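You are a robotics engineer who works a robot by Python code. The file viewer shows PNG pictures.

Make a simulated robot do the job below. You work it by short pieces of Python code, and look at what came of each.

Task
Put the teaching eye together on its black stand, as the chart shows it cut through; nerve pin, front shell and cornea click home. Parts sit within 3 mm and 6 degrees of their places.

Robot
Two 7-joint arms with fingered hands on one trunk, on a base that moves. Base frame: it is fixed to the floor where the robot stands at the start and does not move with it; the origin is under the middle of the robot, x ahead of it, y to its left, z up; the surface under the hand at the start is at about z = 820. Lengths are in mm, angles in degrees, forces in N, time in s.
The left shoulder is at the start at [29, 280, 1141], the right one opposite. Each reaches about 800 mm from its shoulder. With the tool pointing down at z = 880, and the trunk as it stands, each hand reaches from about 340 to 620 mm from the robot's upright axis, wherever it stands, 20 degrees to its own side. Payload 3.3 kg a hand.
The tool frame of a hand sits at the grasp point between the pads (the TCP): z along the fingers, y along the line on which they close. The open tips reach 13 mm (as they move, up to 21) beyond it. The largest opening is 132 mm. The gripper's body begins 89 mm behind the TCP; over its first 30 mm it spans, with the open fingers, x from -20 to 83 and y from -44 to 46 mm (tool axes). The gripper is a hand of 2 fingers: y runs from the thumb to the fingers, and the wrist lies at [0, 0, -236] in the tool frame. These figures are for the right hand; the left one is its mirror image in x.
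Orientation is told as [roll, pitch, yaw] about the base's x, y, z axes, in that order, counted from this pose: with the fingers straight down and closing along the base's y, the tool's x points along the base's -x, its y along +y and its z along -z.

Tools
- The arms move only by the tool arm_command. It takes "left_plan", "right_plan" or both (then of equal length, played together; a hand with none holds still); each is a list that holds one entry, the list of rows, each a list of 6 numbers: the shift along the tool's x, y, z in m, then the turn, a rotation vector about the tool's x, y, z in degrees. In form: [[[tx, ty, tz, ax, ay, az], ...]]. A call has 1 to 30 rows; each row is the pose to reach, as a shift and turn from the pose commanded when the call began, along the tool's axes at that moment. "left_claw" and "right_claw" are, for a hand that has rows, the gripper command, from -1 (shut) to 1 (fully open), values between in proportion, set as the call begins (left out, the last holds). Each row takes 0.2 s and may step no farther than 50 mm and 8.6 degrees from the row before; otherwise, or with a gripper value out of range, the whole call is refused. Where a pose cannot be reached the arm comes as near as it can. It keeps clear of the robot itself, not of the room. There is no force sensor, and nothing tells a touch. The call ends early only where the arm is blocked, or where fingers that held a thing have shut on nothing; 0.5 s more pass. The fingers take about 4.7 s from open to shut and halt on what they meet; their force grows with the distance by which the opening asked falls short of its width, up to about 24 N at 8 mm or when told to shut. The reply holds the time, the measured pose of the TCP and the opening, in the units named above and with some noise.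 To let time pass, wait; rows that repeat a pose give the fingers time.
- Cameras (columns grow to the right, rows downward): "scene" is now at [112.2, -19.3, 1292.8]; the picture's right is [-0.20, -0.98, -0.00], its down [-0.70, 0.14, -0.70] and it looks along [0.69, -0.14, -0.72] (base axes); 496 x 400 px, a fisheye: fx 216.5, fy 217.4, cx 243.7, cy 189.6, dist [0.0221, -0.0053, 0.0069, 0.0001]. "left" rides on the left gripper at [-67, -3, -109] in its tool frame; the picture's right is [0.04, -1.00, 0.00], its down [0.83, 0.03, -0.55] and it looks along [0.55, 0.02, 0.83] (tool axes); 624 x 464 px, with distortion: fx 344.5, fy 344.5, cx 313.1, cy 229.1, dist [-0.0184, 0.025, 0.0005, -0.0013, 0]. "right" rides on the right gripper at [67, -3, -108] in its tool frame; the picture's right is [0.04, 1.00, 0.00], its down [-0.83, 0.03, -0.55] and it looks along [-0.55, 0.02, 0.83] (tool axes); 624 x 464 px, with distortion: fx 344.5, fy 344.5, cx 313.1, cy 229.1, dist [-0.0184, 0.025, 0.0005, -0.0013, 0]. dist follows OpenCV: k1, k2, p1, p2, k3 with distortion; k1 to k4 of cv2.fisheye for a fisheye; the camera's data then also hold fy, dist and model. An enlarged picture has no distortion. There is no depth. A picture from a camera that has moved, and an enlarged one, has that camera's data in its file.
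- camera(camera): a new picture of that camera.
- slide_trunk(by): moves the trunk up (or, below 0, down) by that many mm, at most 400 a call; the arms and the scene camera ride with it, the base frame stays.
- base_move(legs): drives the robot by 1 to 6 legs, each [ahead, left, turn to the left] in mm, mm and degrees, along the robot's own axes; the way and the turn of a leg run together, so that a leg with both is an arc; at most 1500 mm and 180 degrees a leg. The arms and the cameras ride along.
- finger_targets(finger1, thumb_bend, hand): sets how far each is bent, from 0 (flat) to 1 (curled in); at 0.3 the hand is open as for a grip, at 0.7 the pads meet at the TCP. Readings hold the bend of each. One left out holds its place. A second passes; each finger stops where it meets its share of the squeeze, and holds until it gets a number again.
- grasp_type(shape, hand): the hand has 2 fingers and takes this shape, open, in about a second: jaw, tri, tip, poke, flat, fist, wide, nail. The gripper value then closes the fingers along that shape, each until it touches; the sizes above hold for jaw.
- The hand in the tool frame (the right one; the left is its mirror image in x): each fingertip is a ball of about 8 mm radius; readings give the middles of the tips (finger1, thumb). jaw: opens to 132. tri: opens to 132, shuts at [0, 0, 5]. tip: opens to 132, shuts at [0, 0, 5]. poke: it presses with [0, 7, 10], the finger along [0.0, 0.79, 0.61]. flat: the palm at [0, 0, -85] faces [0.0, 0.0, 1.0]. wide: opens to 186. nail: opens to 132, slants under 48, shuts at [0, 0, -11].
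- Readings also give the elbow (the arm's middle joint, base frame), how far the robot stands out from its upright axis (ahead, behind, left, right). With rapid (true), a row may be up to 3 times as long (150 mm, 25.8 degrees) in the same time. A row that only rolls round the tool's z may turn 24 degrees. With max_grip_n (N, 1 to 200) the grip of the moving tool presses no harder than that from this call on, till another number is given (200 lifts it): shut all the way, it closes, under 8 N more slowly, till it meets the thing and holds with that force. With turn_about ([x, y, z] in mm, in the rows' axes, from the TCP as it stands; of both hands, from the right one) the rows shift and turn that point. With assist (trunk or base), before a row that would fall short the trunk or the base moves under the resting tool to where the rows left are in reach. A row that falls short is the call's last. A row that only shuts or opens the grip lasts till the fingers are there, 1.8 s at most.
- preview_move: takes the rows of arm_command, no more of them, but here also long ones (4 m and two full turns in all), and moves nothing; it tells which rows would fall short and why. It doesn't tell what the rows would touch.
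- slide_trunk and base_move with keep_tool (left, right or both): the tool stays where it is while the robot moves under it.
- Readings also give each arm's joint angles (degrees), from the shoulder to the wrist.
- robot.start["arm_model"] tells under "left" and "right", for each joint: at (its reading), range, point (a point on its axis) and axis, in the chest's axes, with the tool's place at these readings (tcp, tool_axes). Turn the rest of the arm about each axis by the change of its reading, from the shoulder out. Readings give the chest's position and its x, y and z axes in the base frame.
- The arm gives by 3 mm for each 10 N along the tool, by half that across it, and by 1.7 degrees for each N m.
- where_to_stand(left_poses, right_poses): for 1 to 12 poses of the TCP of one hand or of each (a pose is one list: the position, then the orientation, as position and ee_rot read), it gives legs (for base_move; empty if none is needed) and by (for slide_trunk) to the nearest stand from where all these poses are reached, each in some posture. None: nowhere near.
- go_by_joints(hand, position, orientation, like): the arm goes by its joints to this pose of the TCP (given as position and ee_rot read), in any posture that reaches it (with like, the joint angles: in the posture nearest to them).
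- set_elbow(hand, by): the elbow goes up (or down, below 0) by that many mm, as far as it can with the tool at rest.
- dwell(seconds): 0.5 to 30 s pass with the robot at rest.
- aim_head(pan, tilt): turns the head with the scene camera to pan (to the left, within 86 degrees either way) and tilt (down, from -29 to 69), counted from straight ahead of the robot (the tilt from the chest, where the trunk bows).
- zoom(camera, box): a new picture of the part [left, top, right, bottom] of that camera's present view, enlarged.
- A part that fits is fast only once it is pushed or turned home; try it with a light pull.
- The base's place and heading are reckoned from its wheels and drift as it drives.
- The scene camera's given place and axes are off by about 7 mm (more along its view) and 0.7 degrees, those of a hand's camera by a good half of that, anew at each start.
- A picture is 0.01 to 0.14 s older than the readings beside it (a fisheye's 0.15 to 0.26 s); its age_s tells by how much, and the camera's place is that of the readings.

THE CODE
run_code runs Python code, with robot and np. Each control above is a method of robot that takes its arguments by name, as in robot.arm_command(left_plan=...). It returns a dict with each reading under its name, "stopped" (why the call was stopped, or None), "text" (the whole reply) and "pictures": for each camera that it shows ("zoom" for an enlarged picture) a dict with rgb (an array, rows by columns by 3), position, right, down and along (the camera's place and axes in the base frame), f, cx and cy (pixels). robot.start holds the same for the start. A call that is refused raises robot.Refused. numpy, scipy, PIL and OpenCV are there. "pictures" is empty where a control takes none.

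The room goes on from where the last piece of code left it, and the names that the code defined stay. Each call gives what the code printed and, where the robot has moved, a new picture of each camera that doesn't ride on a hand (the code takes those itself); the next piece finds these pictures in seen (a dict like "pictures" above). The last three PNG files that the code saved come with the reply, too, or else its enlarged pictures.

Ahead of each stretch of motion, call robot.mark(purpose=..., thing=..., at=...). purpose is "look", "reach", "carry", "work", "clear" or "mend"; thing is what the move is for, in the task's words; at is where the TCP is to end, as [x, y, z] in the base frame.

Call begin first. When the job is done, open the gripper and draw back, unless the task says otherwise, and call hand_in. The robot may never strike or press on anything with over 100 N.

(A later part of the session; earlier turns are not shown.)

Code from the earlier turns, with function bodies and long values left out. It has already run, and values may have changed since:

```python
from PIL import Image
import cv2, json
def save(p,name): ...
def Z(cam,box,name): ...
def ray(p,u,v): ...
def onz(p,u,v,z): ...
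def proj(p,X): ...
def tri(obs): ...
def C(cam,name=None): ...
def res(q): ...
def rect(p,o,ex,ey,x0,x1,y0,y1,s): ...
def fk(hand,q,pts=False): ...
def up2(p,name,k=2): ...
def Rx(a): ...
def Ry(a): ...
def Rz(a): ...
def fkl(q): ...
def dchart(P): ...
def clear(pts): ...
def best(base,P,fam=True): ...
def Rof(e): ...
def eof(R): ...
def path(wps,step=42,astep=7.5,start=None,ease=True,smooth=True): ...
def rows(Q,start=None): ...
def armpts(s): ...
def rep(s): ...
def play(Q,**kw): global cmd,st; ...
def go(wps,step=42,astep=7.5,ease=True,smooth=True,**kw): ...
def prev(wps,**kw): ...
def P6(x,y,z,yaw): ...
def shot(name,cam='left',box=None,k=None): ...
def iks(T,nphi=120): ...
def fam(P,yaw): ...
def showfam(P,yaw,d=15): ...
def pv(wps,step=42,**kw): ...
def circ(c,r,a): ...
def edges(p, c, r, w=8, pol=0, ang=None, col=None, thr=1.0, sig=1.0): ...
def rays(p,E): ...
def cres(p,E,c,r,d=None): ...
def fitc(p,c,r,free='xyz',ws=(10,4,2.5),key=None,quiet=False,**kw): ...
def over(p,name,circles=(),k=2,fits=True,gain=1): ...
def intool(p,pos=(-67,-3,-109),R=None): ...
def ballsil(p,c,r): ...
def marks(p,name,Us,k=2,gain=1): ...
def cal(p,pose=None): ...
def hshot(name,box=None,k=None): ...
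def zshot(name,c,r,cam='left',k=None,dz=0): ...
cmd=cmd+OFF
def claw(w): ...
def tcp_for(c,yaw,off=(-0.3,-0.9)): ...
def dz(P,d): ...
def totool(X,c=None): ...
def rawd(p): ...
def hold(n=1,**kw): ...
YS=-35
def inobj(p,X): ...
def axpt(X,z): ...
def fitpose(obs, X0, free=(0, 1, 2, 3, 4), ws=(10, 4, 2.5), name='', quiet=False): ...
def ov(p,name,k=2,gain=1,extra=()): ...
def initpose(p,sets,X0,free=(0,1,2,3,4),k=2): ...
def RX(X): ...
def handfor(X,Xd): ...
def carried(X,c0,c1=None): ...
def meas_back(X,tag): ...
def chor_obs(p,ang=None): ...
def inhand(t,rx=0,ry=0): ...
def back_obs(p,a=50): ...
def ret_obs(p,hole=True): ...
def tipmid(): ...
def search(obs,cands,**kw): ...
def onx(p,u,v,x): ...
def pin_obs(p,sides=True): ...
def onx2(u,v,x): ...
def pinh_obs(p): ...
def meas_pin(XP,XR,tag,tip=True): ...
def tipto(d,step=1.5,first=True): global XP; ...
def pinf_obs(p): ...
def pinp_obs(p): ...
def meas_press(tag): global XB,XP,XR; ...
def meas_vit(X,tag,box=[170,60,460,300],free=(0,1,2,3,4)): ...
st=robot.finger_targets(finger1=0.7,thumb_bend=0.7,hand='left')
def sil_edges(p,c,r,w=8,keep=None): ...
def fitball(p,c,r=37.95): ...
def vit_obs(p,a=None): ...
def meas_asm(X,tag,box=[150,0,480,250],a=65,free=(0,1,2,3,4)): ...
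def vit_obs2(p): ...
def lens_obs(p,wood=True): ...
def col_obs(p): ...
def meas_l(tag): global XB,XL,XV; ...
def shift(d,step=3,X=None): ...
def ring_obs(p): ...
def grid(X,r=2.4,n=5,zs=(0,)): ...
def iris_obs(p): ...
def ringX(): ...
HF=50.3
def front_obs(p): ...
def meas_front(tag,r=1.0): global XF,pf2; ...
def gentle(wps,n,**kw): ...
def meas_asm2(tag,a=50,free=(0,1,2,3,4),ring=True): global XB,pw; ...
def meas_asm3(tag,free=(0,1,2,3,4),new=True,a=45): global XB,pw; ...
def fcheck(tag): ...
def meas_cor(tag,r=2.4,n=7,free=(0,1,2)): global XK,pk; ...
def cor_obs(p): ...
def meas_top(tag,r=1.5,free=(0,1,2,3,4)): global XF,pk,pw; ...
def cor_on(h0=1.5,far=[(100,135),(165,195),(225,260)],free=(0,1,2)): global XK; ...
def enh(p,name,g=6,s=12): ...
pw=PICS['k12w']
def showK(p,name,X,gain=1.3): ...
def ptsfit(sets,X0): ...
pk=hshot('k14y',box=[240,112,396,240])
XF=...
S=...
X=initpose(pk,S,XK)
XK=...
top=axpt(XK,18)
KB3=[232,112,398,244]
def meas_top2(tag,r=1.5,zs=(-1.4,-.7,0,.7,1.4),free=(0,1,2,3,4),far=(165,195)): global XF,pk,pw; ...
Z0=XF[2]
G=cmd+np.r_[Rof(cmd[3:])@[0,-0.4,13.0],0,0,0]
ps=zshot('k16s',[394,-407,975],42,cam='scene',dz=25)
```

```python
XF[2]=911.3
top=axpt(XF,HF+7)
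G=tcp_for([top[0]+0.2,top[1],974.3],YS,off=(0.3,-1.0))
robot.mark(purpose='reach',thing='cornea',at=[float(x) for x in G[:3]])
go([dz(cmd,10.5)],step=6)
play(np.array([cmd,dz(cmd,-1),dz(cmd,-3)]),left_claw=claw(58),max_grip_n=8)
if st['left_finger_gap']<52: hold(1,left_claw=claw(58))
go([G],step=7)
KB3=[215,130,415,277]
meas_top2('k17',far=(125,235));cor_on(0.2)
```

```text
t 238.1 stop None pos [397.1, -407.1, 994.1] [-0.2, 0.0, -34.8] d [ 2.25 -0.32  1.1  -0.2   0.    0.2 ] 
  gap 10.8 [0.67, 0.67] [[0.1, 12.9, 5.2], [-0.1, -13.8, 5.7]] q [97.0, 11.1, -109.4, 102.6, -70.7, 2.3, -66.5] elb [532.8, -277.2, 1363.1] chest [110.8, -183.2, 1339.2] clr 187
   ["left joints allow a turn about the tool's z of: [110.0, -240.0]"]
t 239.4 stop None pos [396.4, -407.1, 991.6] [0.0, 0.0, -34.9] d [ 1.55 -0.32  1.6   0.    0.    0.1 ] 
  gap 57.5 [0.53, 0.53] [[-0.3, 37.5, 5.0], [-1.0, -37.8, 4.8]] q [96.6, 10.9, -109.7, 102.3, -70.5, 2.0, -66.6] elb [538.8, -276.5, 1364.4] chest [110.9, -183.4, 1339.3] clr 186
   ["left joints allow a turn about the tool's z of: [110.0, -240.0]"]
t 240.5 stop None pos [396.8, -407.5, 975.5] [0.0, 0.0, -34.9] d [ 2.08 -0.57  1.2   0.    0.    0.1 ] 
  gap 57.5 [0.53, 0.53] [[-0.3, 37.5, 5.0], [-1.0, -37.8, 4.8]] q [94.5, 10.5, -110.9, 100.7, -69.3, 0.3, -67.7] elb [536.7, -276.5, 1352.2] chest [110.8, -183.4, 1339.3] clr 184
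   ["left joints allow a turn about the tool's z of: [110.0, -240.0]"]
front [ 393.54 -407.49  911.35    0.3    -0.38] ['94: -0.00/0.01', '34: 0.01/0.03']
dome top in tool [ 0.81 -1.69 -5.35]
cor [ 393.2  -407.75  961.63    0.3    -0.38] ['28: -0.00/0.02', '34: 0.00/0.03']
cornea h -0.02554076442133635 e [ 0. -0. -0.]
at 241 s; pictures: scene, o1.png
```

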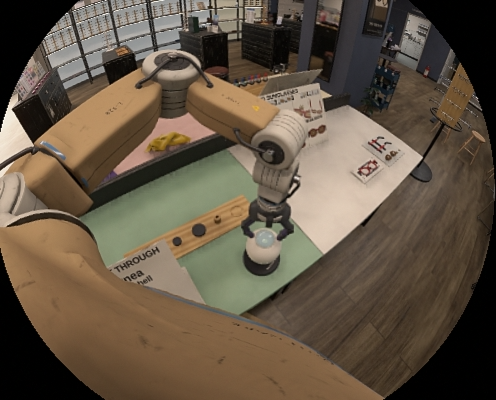

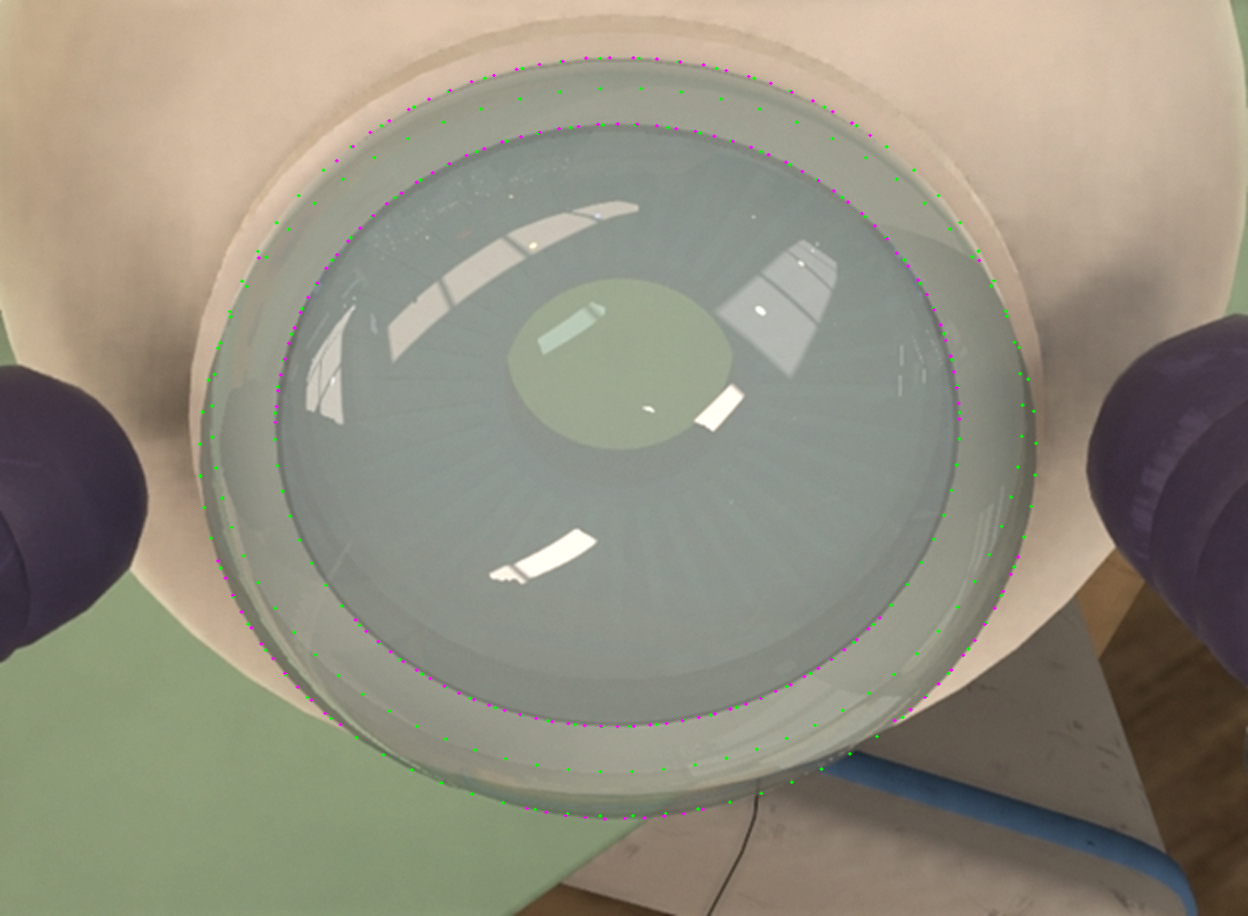

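```python
robot.mark(purpose='work',thing='cornea',at=[float(cmd[0]),float(cmd[1]),float(cmd[2]+2.5)])
Z0=XF[2]
go([cmd+np.r_[Rof(cmd[3:])@[0.4,-0.5,0.5],0,0,0]])
hold(1,left_claw=-1,max_grip_n=8)
go([dz(cmd,3.0)],step=1.2)
XF[2]+=1
meas_top2('k18',far=(125,235));print('give',Z0-XF[2]);cor_on(0.2,far=[(120,135),(165,195),(225,240)])
```

```text
t 241.2 stop None pos [395.8, -407.9, 974.4] [0.0, 0.0, -34.9] d [ 1.69 -0.79  0.6   0.    0.    0.1 ] 
  gap 57.5 [0.53, 0.53] [[-0.3, 37.5, 5.0], [-1.0, -37.8, 4.8]] q [94.5, 10.2, -110.9, 100.6, -69.3, 0.2, -67.6] elb [534.1, -276.8, 1352.4] chest [110.9, -183.4, 1339.3] clr 185
   ["left joints allow a turn about the tool's z of: [110.0, -240.0]"]
t 242.3 stop None pos [395.9, -407.7, 974.3] [0.0, 0.0, -34.9] d [ 1.79 -0.59  0.5   0.    0.    0.1 ] 
  gap 46.6 [0.56, 0.56] [[0.1, 31.3, 4.9], [0.0, -31.3, 3.4]] q [94.4, 10.2, -110.9, 100.6, -69.3, 0.2, -67.6] elb [534.1, -276.8, 1352.4] chest [110.9, -183.3, 1339.3] clr 184
   ["left joints allow a turn about the tool's z of: [110.0, -240.0]"]
t 243.5 stop None pos [395.2, -407.6, 976.8] [0.0, 0.0, -34.9] d [ 1.09 -0.49  0.    0.    0.    0.1 ] 
  gap 44.5 [0.57, 0.57] [[0.2, 29.9, 4.8], [-0.5, -30.1, 4.7]] q [94.8, 10.3, -110.7, 100.9, -69.5, 0.5, -67.5] elb [533.4, -274.2, 1354.3] chest [110.9, -183.3, 1339.3] clr 185
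   ["left joints allow a turn about the tool's z of: [110.0, -240.0]"]
front [ 394.02 -407.41  911.8     0.33   -0.39] ['94: 0.00/0.01', '34: 0.00/0.02']
dome top in tool [ 0.05 -0.88 -3.3 ]
give -0.45291862039493935
cor [ 393.7  -407.71  962.11    0.33   -0.39] ['26: -0.00/0.02', '20: -0.01/0.04']
cornea h 0.008399194136885058 e [-0.01  0.01 -0.  ]
at 244 s; pictures: scene, o1.png
```

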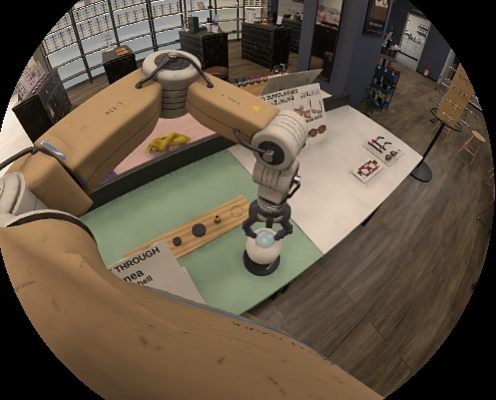

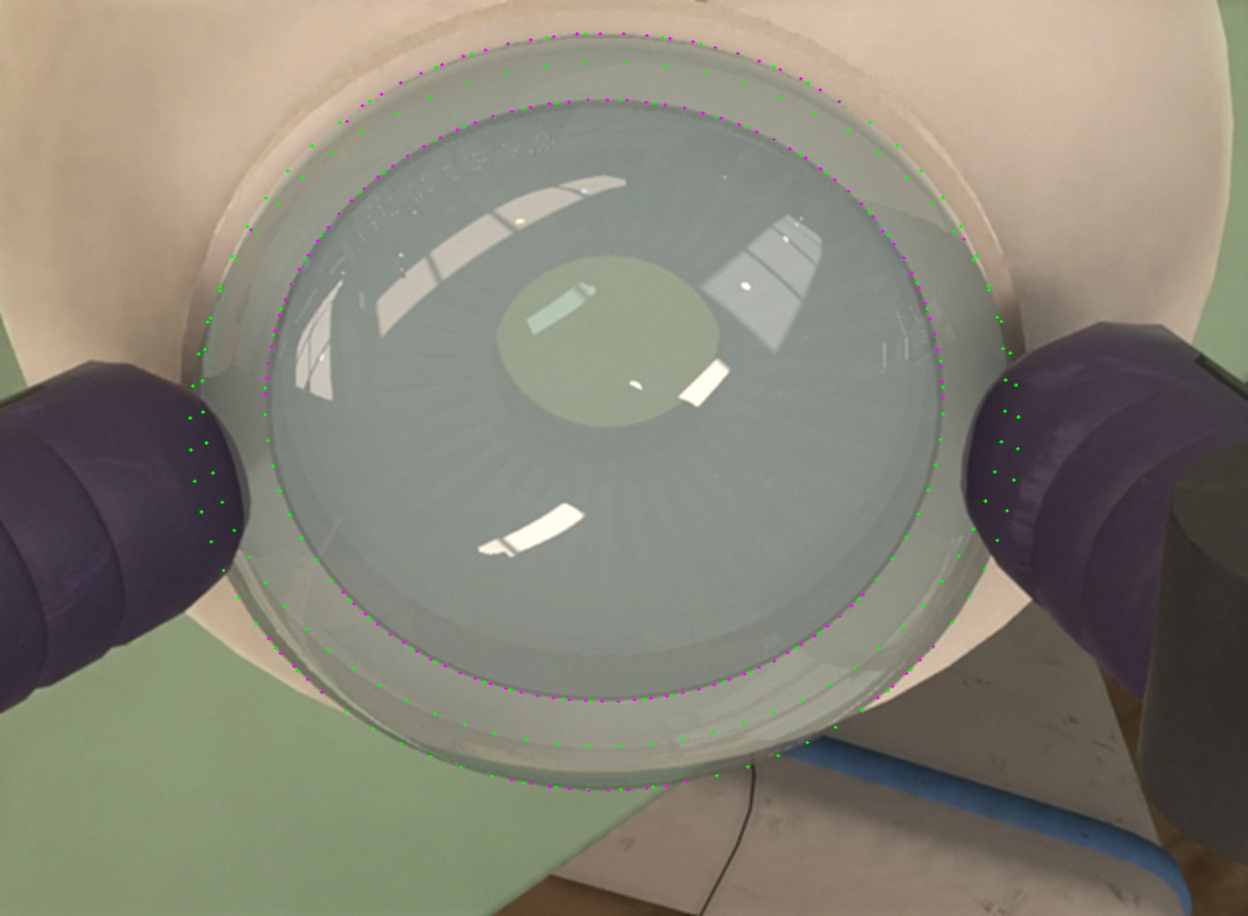

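```python
wps=[dz(cmd,35),P6(425,-432,1095,YS)]
ok=pv(wps);print(ok)
if ok=='ok':
    robot.mark(purpose='clear',thing='teaching eye',at=[425.,-432.,1095.])
    hold(1,left_claw=claw(70))
    go(wps,step=28,left_claw=claw(110))
    XF[2]=911
    pf2=zshot('z1e',axpt(XF,60),66,dz=150)
    XF=search([(pf2,HF,22,dict(pol=1,thr=0.3)),(pf2,0,50,dict(col=[-1,0,0],ang=[(-50,50)],thr=0.3))],grid(XF,r=3,n=9,zs=(-1,0,1)),free=(0,1,2),name='front',ws=(5,3,2))
    XS=search(back_obs(pf2)[1:],grid(XF-[0,0,.6,0,0],r=2,n=5),free=(0,1),name='stand',ws=(5,3,2))
    Image.fromarray(cv2.resize(np.clip(pf2['rgb']*1.3,0,255).astype(np.uint8),None,fx=2,fy=2,interpolation=cv2.INTER_CUBIC)).save('o1.png')
    ps=zshot('z1s',[394,-407,980],66,cam='scene',dz=160);Image.fromarray(cv2.resize(np.clip(ps['rgb']*1.3,0,255).astype(np.uint8),None,fx=2,fy=2,interpolation=cv2.INTER_CUBIC)).save('o2.png')
    print(st['right_position'],st['right_finger_gap'])
```

```text
ok
t 244.7 stop None pos [395.1, -407.8, 976.7] [-0.1, 0.0, -34.9] d [ 0.99 -0.69 -0.1  -0.1   0.    0.1 ] 
  gap 70.0 [0.49, 0.49] [[0.8, 43.1, 4.6], [0.4, -43.4, 4.6]] q [94.8, 10.3, -110.7, 100.8, -69.5, 0.5, -67.5] elb [533.4, -274.2, 1354.3] chest [110.8, -183.4, 1339.3] clr 185
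   ["left joints allow a turn about the tool's z of: [110.0, -240.0]"]
t 246.3 stop None pos [425.3, -432.6, 1094.9] [-0.1, 0.0, -34.9] d [ 0.3 -0.6 -0.1 -0.1  0.   0.1] 
  gap 108.9 [0.37, 0.37] [[-0.1, 62.0, 5.8], [-0.1, -63.5, 5.4]] q [114.8, 11.7, -112.4, 98.4, -69.3, 21.2, -71.4] elb [530.2, -257.0, 1452.5] chest [110.1, -183.4, 1341.2] clr 207
   ["left joints allow a turn about the tool's z of: [110.0, -250.0]"]
front [ 394.13 -406.01  911.3     0.33   -0.39] ['90: -0.01/0.02', '27: 0.01/0.03']
stand [ 393.4  -405.94  910.7     0.33   -0.39] ['24: -0.01/0.03', '20: -0.00/0.07']
[-38.7, -682.3, 1293.2] 131.9
at 246 s; pictures: scene, o1.png, o2.png
```

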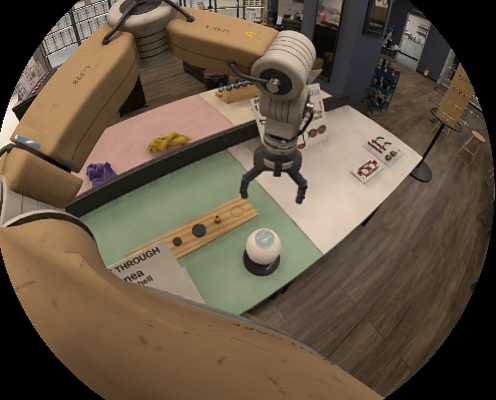

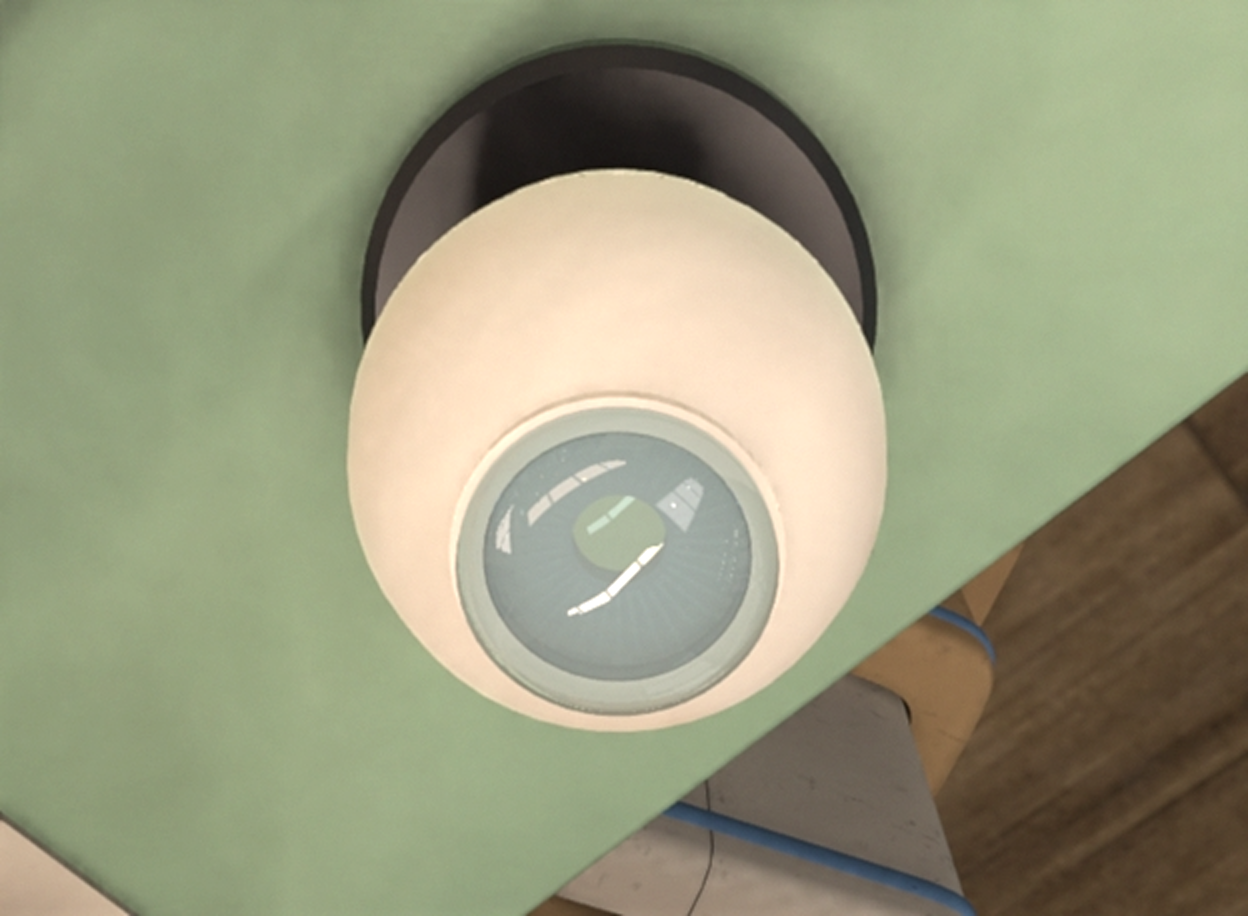

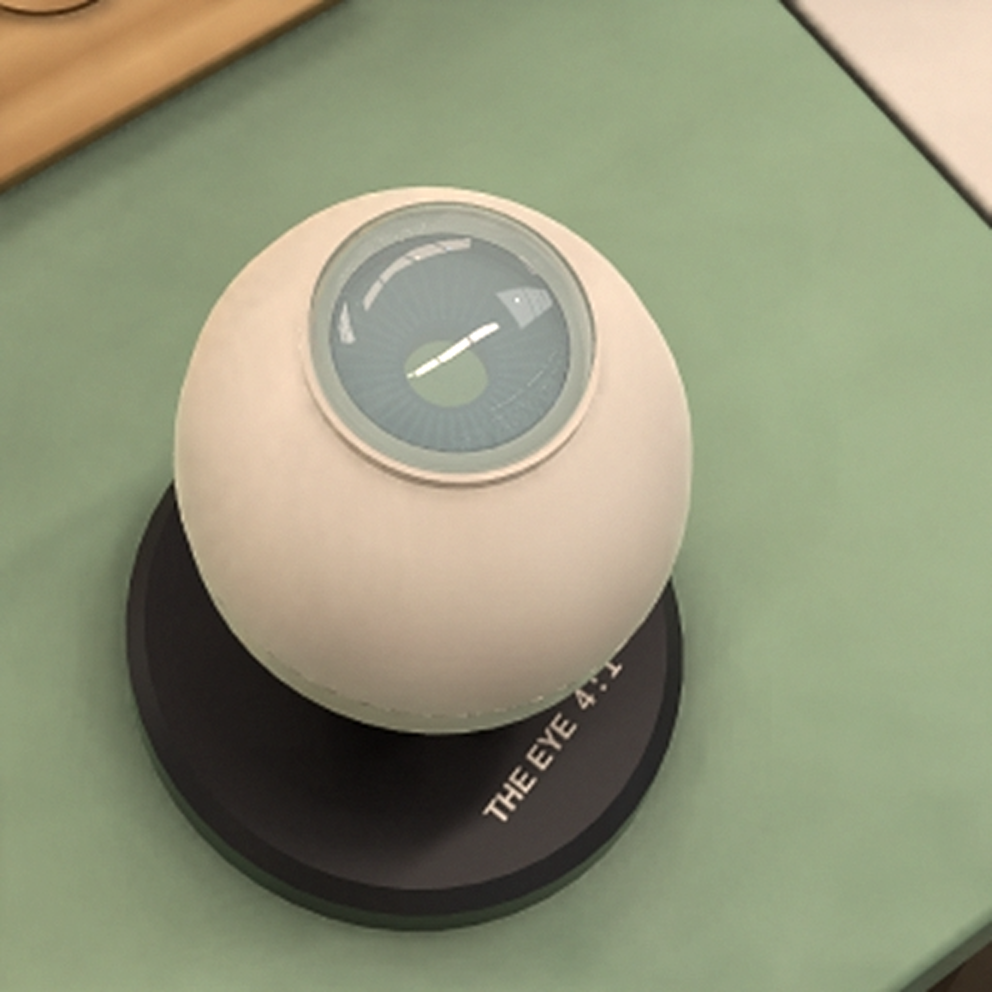

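Request:
hand_in()

```text
Handed in.
```

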